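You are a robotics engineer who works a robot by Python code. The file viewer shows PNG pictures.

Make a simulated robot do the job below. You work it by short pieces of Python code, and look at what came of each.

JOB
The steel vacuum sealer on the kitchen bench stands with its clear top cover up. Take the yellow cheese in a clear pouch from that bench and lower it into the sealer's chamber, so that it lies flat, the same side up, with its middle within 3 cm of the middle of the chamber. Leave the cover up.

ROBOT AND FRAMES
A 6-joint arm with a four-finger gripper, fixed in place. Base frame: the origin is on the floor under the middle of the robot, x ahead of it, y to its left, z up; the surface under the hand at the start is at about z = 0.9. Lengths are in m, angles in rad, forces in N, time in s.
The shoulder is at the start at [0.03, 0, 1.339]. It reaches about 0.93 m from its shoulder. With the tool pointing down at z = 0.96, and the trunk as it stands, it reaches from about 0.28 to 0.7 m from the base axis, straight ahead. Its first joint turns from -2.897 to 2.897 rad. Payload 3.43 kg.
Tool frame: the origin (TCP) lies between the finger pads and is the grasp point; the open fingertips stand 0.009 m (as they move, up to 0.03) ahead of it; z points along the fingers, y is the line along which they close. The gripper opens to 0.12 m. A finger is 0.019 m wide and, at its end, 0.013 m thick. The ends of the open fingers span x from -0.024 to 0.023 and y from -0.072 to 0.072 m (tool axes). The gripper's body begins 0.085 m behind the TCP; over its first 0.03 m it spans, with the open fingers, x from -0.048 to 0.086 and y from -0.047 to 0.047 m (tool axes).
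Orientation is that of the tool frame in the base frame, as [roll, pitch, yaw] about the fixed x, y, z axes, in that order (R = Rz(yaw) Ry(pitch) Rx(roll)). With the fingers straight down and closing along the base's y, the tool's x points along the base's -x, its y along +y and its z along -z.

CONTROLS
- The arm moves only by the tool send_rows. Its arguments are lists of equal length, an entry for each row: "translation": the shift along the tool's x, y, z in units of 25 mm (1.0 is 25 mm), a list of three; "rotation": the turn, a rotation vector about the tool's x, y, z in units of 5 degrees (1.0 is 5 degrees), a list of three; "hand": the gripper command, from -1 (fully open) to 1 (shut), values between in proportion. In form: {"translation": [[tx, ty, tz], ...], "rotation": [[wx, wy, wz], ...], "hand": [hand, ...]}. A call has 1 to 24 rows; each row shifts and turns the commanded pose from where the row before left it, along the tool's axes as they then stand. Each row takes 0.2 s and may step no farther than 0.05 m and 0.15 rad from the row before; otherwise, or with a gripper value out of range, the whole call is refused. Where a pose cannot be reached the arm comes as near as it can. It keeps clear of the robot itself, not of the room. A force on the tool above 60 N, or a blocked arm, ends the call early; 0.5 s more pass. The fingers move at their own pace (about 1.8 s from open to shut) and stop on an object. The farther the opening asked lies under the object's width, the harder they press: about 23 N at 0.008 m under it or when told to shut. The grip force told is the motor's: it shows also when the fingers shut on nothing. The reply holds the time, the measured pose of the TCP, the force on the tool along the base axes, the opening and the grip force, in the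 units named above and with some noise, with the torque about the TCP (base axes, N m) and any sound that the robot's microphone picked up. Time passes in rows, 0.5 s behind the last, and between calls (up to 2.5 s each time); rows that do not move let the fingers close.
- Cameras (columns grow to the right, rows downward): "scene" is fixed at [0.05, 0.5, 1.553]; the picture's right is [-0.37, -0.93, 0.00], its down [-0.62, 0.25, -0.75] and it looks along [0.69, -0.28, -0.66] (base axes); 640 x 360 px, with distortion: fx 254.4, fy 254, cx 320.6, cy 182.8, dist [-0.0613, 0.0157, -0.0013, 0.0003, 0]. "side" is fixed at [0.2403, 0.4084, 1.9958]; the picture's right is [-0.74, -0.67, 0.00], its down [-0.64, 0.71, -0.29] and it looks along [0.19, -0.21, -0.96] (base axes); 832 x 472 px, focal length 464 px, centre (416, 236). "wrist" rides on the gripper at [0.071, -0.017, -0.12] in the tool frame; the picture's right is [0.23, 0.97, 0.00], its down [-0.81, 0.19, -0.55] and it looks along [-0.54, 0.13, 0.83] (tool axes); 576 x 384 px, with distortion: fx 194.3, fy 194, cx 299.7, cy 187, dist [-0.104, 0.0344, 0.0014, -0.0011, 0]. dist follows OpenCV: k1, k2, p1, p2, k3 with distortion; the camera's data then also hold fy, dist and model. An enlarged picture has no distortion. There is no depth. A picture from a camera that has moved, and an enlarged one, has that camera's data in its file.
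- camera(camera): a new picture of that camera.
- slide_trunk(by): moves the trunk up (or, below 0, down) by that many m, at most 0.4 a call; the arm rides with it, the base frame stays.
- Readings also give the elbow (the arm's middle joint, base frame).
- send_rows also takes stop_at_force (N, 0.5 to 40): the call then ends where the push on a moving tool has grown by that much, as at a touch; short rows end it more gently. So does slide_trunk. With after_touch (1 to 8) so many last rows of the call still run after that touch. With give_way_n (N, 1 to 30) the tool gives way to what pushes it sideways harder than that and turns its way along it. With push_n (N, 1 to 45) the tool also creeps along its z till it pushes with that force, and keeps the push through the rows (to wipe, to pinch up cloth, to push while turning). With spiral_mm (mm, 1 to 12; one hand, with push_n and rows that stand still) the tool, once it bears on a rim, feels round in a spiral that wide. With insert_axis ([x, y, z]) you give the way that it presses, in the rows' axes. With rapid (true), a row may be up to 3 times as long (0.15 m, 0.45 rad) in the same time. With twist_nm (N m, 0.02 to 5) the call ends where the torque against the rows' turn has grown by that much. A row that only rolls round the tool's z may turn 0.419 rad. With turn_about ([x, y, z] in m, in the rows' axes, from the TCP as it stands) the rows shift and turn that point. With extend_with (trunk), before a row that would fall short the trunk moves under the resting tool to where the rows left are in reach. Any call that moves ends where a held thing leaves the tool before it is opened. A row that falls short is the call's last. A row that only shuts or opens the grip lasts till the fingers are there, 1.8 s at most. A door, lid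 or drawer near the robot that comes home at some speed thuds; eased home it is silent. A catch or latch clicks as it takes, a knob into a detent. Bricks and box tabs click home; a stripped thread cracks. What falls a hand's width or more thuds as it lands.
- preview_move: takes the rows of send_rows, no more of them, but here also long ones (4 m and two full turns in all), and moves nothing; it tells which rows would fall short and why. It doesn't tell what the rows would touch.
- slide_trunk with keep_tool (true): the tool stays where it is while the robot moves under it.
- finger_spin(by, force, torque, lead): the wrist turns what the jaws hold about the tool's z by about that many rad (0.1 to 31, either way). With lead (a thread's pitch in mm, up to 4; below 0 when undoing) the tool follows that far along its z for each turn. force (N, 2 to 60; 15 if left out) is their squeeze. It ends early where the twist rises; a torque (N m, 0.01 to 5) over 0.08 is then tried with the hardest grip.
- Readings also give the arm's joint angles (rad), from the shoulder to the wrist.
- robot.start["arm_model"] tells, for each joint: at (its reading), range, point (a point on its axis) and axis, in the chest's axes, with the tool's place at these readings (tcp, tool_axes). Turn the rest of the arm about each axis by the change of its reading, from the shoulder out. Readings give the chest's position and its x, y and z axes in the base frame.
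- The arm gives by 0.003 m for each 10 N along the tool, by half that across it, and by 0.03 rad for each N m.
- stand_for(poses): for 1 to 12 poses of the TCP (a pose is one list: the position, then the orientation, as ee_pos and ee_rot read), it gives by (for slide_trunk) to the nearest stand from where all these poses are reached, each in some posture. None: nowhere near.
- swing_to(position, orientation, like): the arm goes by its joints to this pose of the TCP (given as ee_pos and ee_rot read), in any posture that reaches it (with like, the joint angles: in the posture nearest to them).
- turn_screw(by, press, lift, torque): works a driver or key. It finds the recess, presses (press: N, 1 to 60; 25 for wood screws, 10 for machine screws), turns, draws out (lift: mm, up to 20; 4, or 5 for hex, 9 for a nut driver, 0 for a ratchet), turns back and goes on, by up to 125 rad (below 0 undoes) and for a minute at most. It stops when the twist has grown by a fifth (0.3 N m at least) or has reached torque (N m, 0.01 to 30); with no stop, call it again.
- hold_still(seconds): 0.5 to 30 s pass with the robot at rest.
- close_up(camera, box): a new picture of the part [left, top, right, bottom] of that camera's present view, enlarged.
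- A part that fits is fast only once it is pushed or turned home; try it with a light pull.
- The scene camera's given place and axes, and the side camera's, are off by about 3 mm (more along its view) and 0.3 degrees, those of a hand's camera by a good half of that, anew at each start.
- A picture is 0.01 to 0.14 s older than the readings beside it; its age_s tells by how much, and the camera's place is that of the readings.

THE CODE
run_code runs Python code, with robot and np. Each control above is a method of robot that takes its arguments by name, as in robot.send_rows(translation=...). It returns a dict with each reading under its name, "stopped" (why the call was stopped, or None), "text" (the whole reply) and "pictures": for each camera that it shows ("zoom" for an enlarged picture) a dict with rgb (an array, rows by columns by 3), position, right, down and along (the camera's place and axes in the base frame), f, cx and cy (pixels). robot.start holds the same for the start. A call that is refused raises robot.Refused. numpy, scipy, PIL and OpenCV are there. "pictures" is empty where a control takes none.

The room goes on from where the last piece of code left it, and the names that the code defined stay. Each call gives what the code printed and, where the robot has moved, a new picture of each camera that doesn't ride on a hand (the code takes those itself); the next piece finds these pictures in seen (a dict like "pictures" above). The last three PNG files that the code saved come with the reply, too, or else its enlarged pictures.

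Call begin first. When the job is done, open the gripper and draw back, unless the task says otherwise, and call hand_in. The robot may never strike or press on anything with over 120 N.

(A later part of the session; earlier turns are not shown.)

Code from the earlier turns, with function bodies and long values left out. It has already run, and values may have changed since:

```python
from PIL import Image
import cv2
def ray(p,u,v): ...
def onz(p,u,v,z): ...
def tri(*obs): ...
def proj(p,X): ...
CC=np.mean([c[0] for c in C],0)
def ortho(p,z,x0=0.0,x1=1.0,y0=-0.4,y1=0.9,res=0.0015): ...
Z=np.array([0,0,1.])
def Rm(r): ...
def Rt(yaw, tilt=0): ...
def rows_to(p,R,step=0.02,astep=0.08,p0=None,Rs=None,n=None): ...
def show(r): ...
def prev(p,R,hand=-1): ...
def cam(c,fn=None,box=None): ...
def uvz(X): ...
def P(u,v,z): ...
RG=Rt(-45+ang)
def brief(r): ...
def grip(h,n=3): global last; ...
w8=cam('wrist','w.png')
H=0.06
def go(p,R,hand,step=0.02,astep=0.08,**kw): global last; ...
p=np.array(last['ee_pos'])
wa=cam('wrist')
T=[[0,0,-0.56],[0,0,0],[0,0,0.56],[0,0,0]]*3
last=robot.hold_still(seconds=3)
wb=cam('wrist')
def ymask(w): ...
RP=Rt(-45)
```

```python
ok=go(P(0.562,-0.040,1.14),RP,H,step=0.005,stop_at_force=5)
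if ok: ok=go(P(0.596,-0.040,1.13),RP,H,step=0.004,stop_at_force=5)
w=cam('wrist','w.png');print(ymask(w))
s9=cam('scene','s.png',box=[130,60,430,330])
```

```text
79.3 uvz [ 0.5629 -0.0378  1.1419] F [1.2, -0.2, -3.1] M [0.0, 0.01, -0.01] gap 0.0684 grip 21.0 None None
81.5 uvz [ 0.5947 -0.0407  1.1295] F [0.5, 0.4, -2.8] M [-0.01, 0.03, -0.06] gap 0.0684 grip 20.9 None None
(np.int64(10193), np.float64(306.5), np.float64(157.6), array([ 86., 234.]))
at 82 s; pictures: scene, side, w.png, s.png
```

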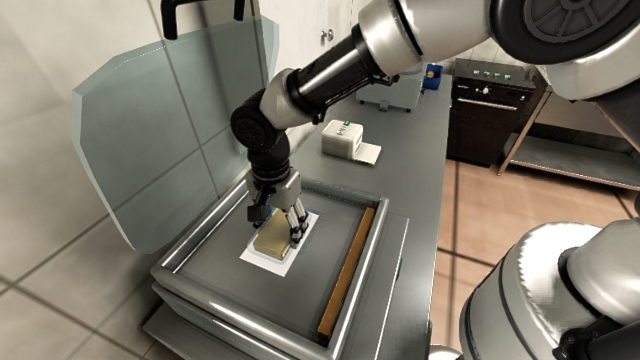

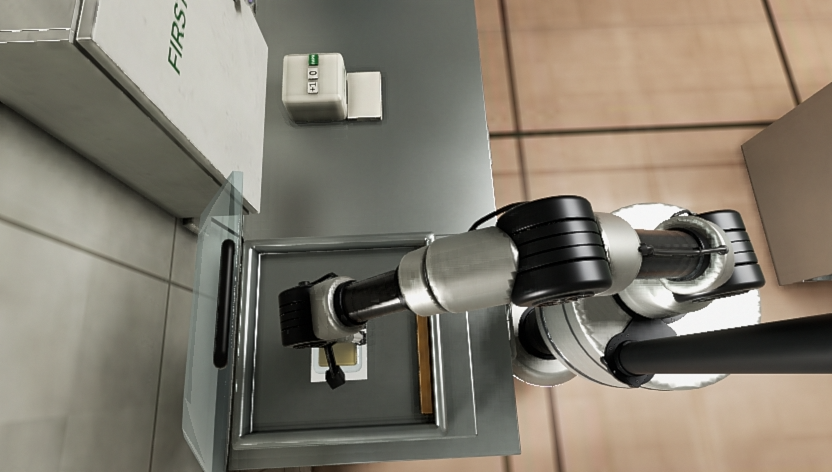

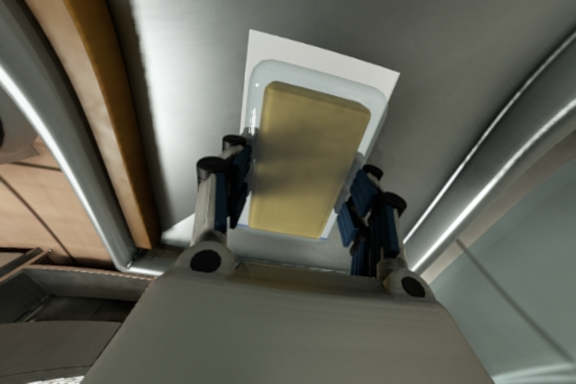

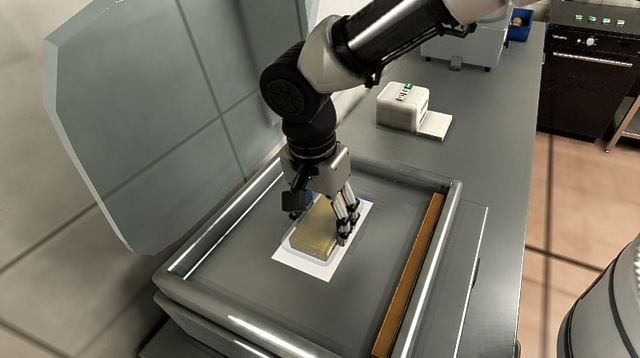

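```python
ok=go(P(0.5965,-0.040,1.085),RP,H,step=0.002,stop_at_force=3.5)
print(last['text'].replace('\n',' | '))
last=robot.hold_still(seconds=1);brief(last)
w=cam('wrist','w.png');print(ymask(w))
s9=cam('scene','s.png',box=[210,170,350,300])
```

```text
84.7 uvz [ 0.595  -0.0395  1.1094] F [-0.1, 0.3, -1.4] M [-0.01, 0.16, 0.02] gap 0.0684 grip 21.0 stopped in row 13: the force on the tool changed by as much as was asked; the commanded pose now lies on the row's line, as far along as the tool got None
clock: 84.7 | ee_pos: [0.3928, 0.4487, 1.1094] | ee_rot: [-3.14, 0.002, 2.353] | ft_force: [-0.1, 0.3, -1.4] | moment: [-0.01, 0.16, 0.02] | finger_gap: 0.0684 | gripper_force: 21.0 | joint angles: [-0.892, 0.895, 0.0, 1.346, -0.002, 0.901, 1.679] | elbow: [0.2168, 0.2326, 1.5309] | joints allow a turn about the tool's z of: [1.222, -4.538] | trunk travel left (down, up): [-0.25, 0.19] | chest position: [-0.0007, -0.0005, 1.3385] | chest axes: [[1.0, 0.0, 0.0], [0.0, 1.0, -0.0001], [0.0, 0.0001, 1.0]] | stopped in row 13: the force on the tool changed by as much as was asked; the commanded pose now lies on the row's line, as far along as the tool got
85.7 uvz [ 0.5952 -0.0395  1.1094] F [-0.12, -0.51, -2.72] M [0.01, -0.01, 0.0] gap 0.0684 grip 21.0 None None
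(np.int64(9536), np.float64(305.6), np.float64(157.9), array([ 87., 234.]))
at 86 s; pictures: scene, side, w.png, s.png
```

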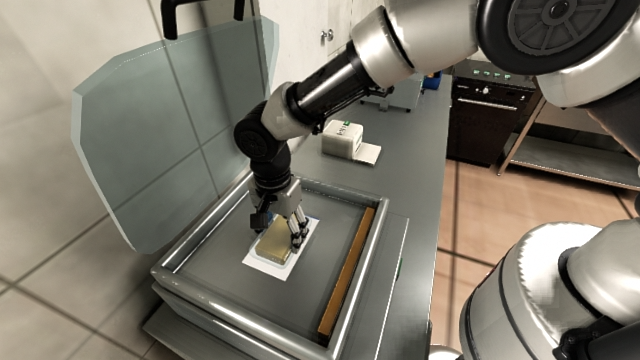

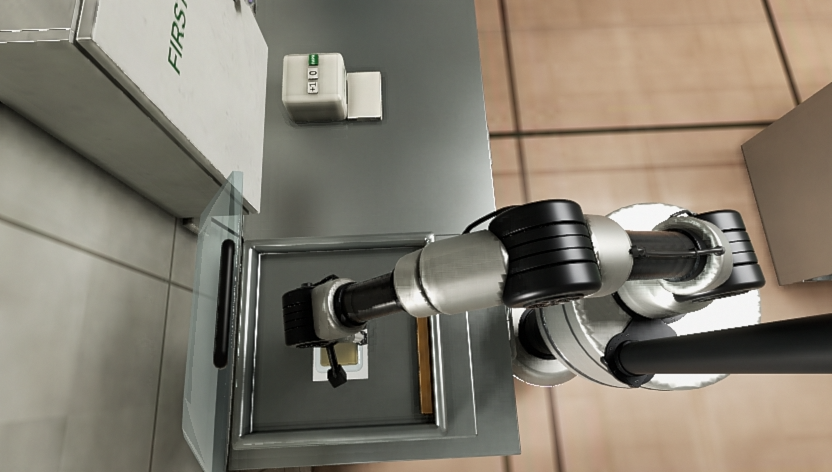

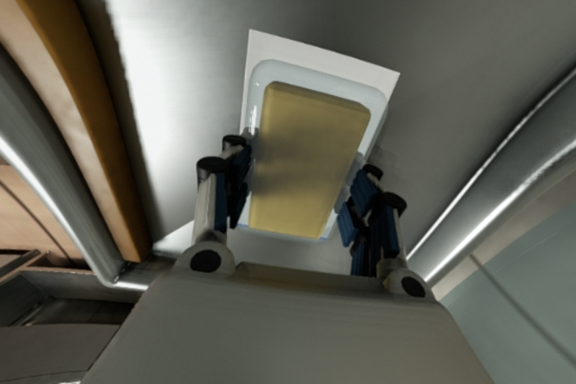

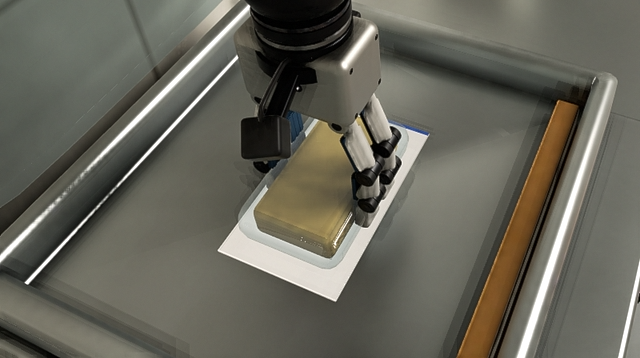

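```python
for i in range(6):
    last=robot.send_rows(translation=[[0,0,0.04],[0,0,0],[0,0,0],[0,0,0],[0,0,0]],rotation=[[0,0,0]]*5,hand=[H]*5);brief(last)
    fz=last.get('mean force',last['ft_force'])[2]
    if fz>-0.5: break
if fz>-0.5:
    for h in(-0.12,-0.28,-0.5,-0.85): grip(h,3)
w=cam('wrist','w.png')
s9=cam('scene','s.png',box=[210,170,350,300])
```

```text
86.7 uvz [ 0.595  -0.0391  1.1105] F [0.05, -0.22, -0.07] M [0.07, 0.33, 0.01] gap 0.0684 grip 21.3 None None
87.7 uvz [ 0.5969 -0.0407  1.1075] F [-0.34, -0.31, -0.43] M [-0.03, -0.07, -0.06] gap 0.0708 grip 11.2 None None
88.7 uvz [ 0.5969 -0.0407  1.1076] F [-0.06, -0.09, -0.25] M [-0.01, -0.03, 0.0] gap 0.0766 grip 0.0 None None
89.9 uvz [ 0.5969 -0.0407  1.1075] F [-0.17, 0.0, -0.04] M [-0.02, 0.02, 0.02] gap 0.0898 grip 0.1 None None
91.1 uvz [ 0.5969 -0.0407  1.1076] F [-0.12, 0.04, 0.02] M [0.0, -0.02, -0.01] gap 0.1106 grip 0.0 None None
at 91 s; pictures: scene, side, w.png, s.png
```

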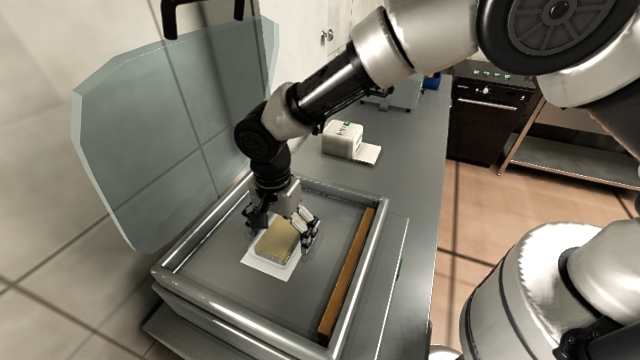

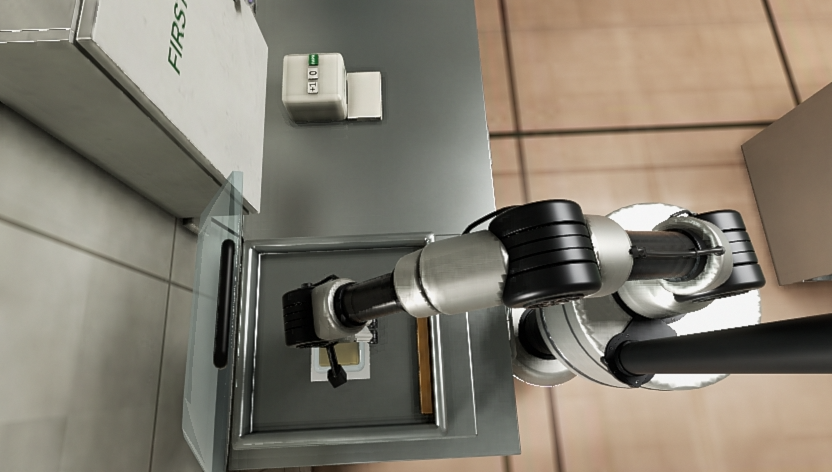

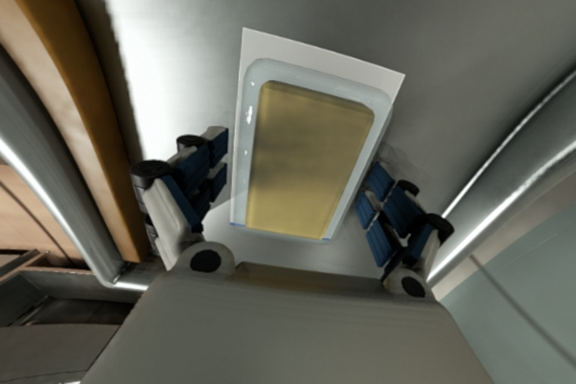

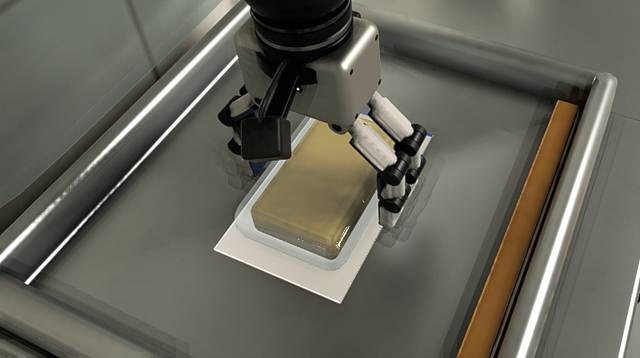

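```python
O=-0.85
ok=go(P(0.596,-0.040,1.14),RP,O,step=0.005,stop_at_force=5)
if ok: ok=go(P(0.535,-0.04,1.19),RP,O,step=0.008)
wf=cam('wrist','w.png')
if ok: ok=go(P(0.47,0.20,1.23),RP,O,step=0.016)
if ok: ok=go(P(0.33,0.42,1.28),RP,-1,step=0.02)
f1=cam('side','f1.png',box=[170,210,530,470])
f2=cam('scene','f2.png',box=[130,150,450,360])
```

```text
92.9 uvz [ 0.5955 -0.0388  1.1414] F [-0.9, 0.6, -1.0] M [0.0, 0.0, 0.03] gap 0.1106 grip 0.0 None None
95.3 uvz [ 0.5355 -0.0404  1.19  ] F [-0.6, 0.4, -0.3] M [0.04, 0.02, 0.03] gap 0.1106 grip 0.1 None None
98.9 uvz [0.4716 0.2016 1.2305] F [0.2, -0.7, 0.1] M [0.03, 0.07, 0.05] gap 0.1106 grip 0.1 None None
102.3 uvz [0.3275 0.4211 1.2812] F [-0.2, -1.0, 0.1] M [0.0, 0.02, 0.04] gap 0.1198 grip 0.1 None None
at 102 s; pictures: scene, side, w.png, f1.png, f2.png
```

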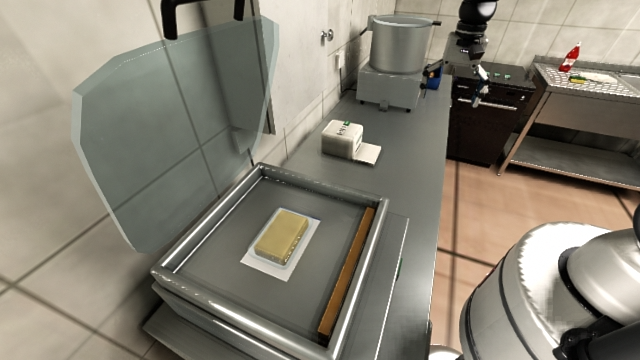

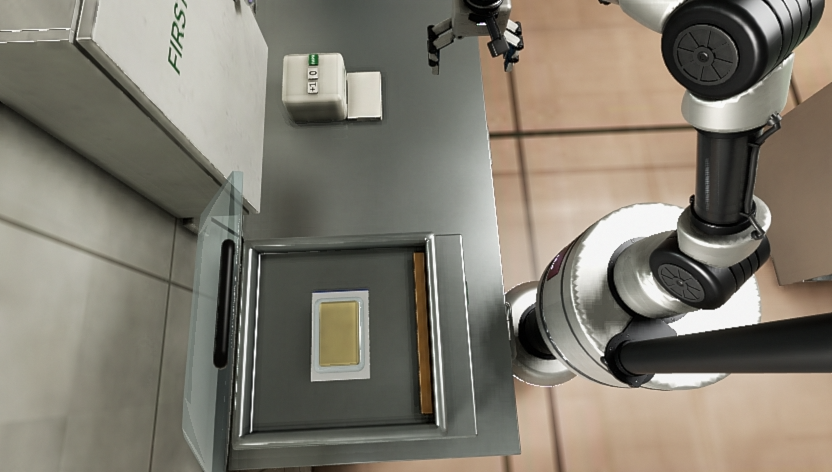

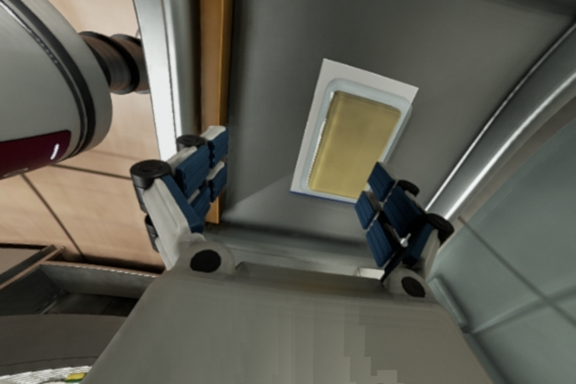

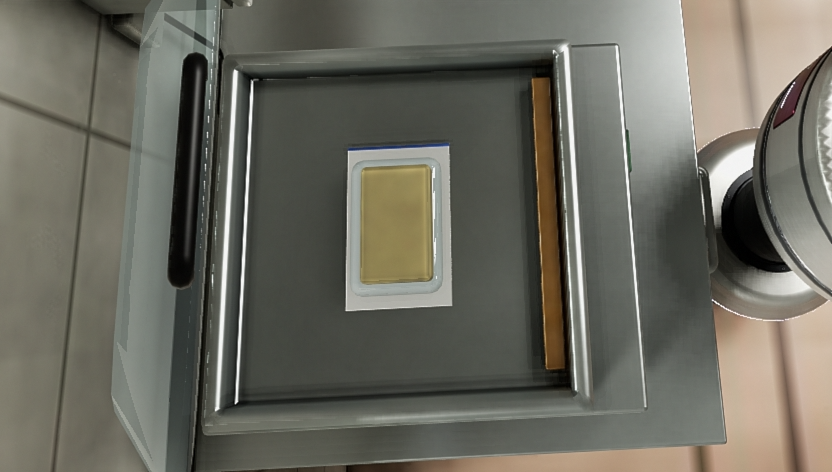

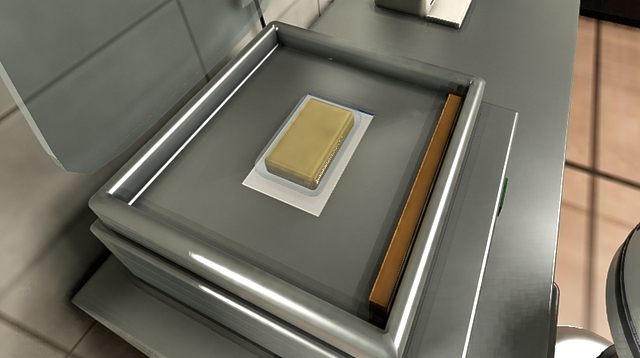

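```python
pts=[tri((f1,*x),(f2,*y))[0] for x,y in [((449,144),(375,114)),((452,306),(319,216)),((346,310),(242,184))]]
print([uvz(x) for x in pts])
c=np.mean([onz(f1,*x,1.08) for x in [(347,148),(449,144),(452,306),(346,310)]],0)
print(c,CC,'offset',np.linalg.norm((c-CC)[:2]), 'by tri',np.linalg.norm(((pts[0]+pts[2])/2-CC)[:2]))
```

```text
[array([0.5442, 0.0477, 1.0814]), array([ 0.5453, -0.1221,  1.077 ]), array([ 0.6573, -0.1214,  1.0746])]
[0.399  0.4514 1.08  ] [0.3955 0.4484 1.1147] offset 0.0046613723151418245 by tri 0.004044039301438636
at 102 s; pictures: none, as the robot has not moved
```

Request:
hand_in()

```text
Handed in.
```

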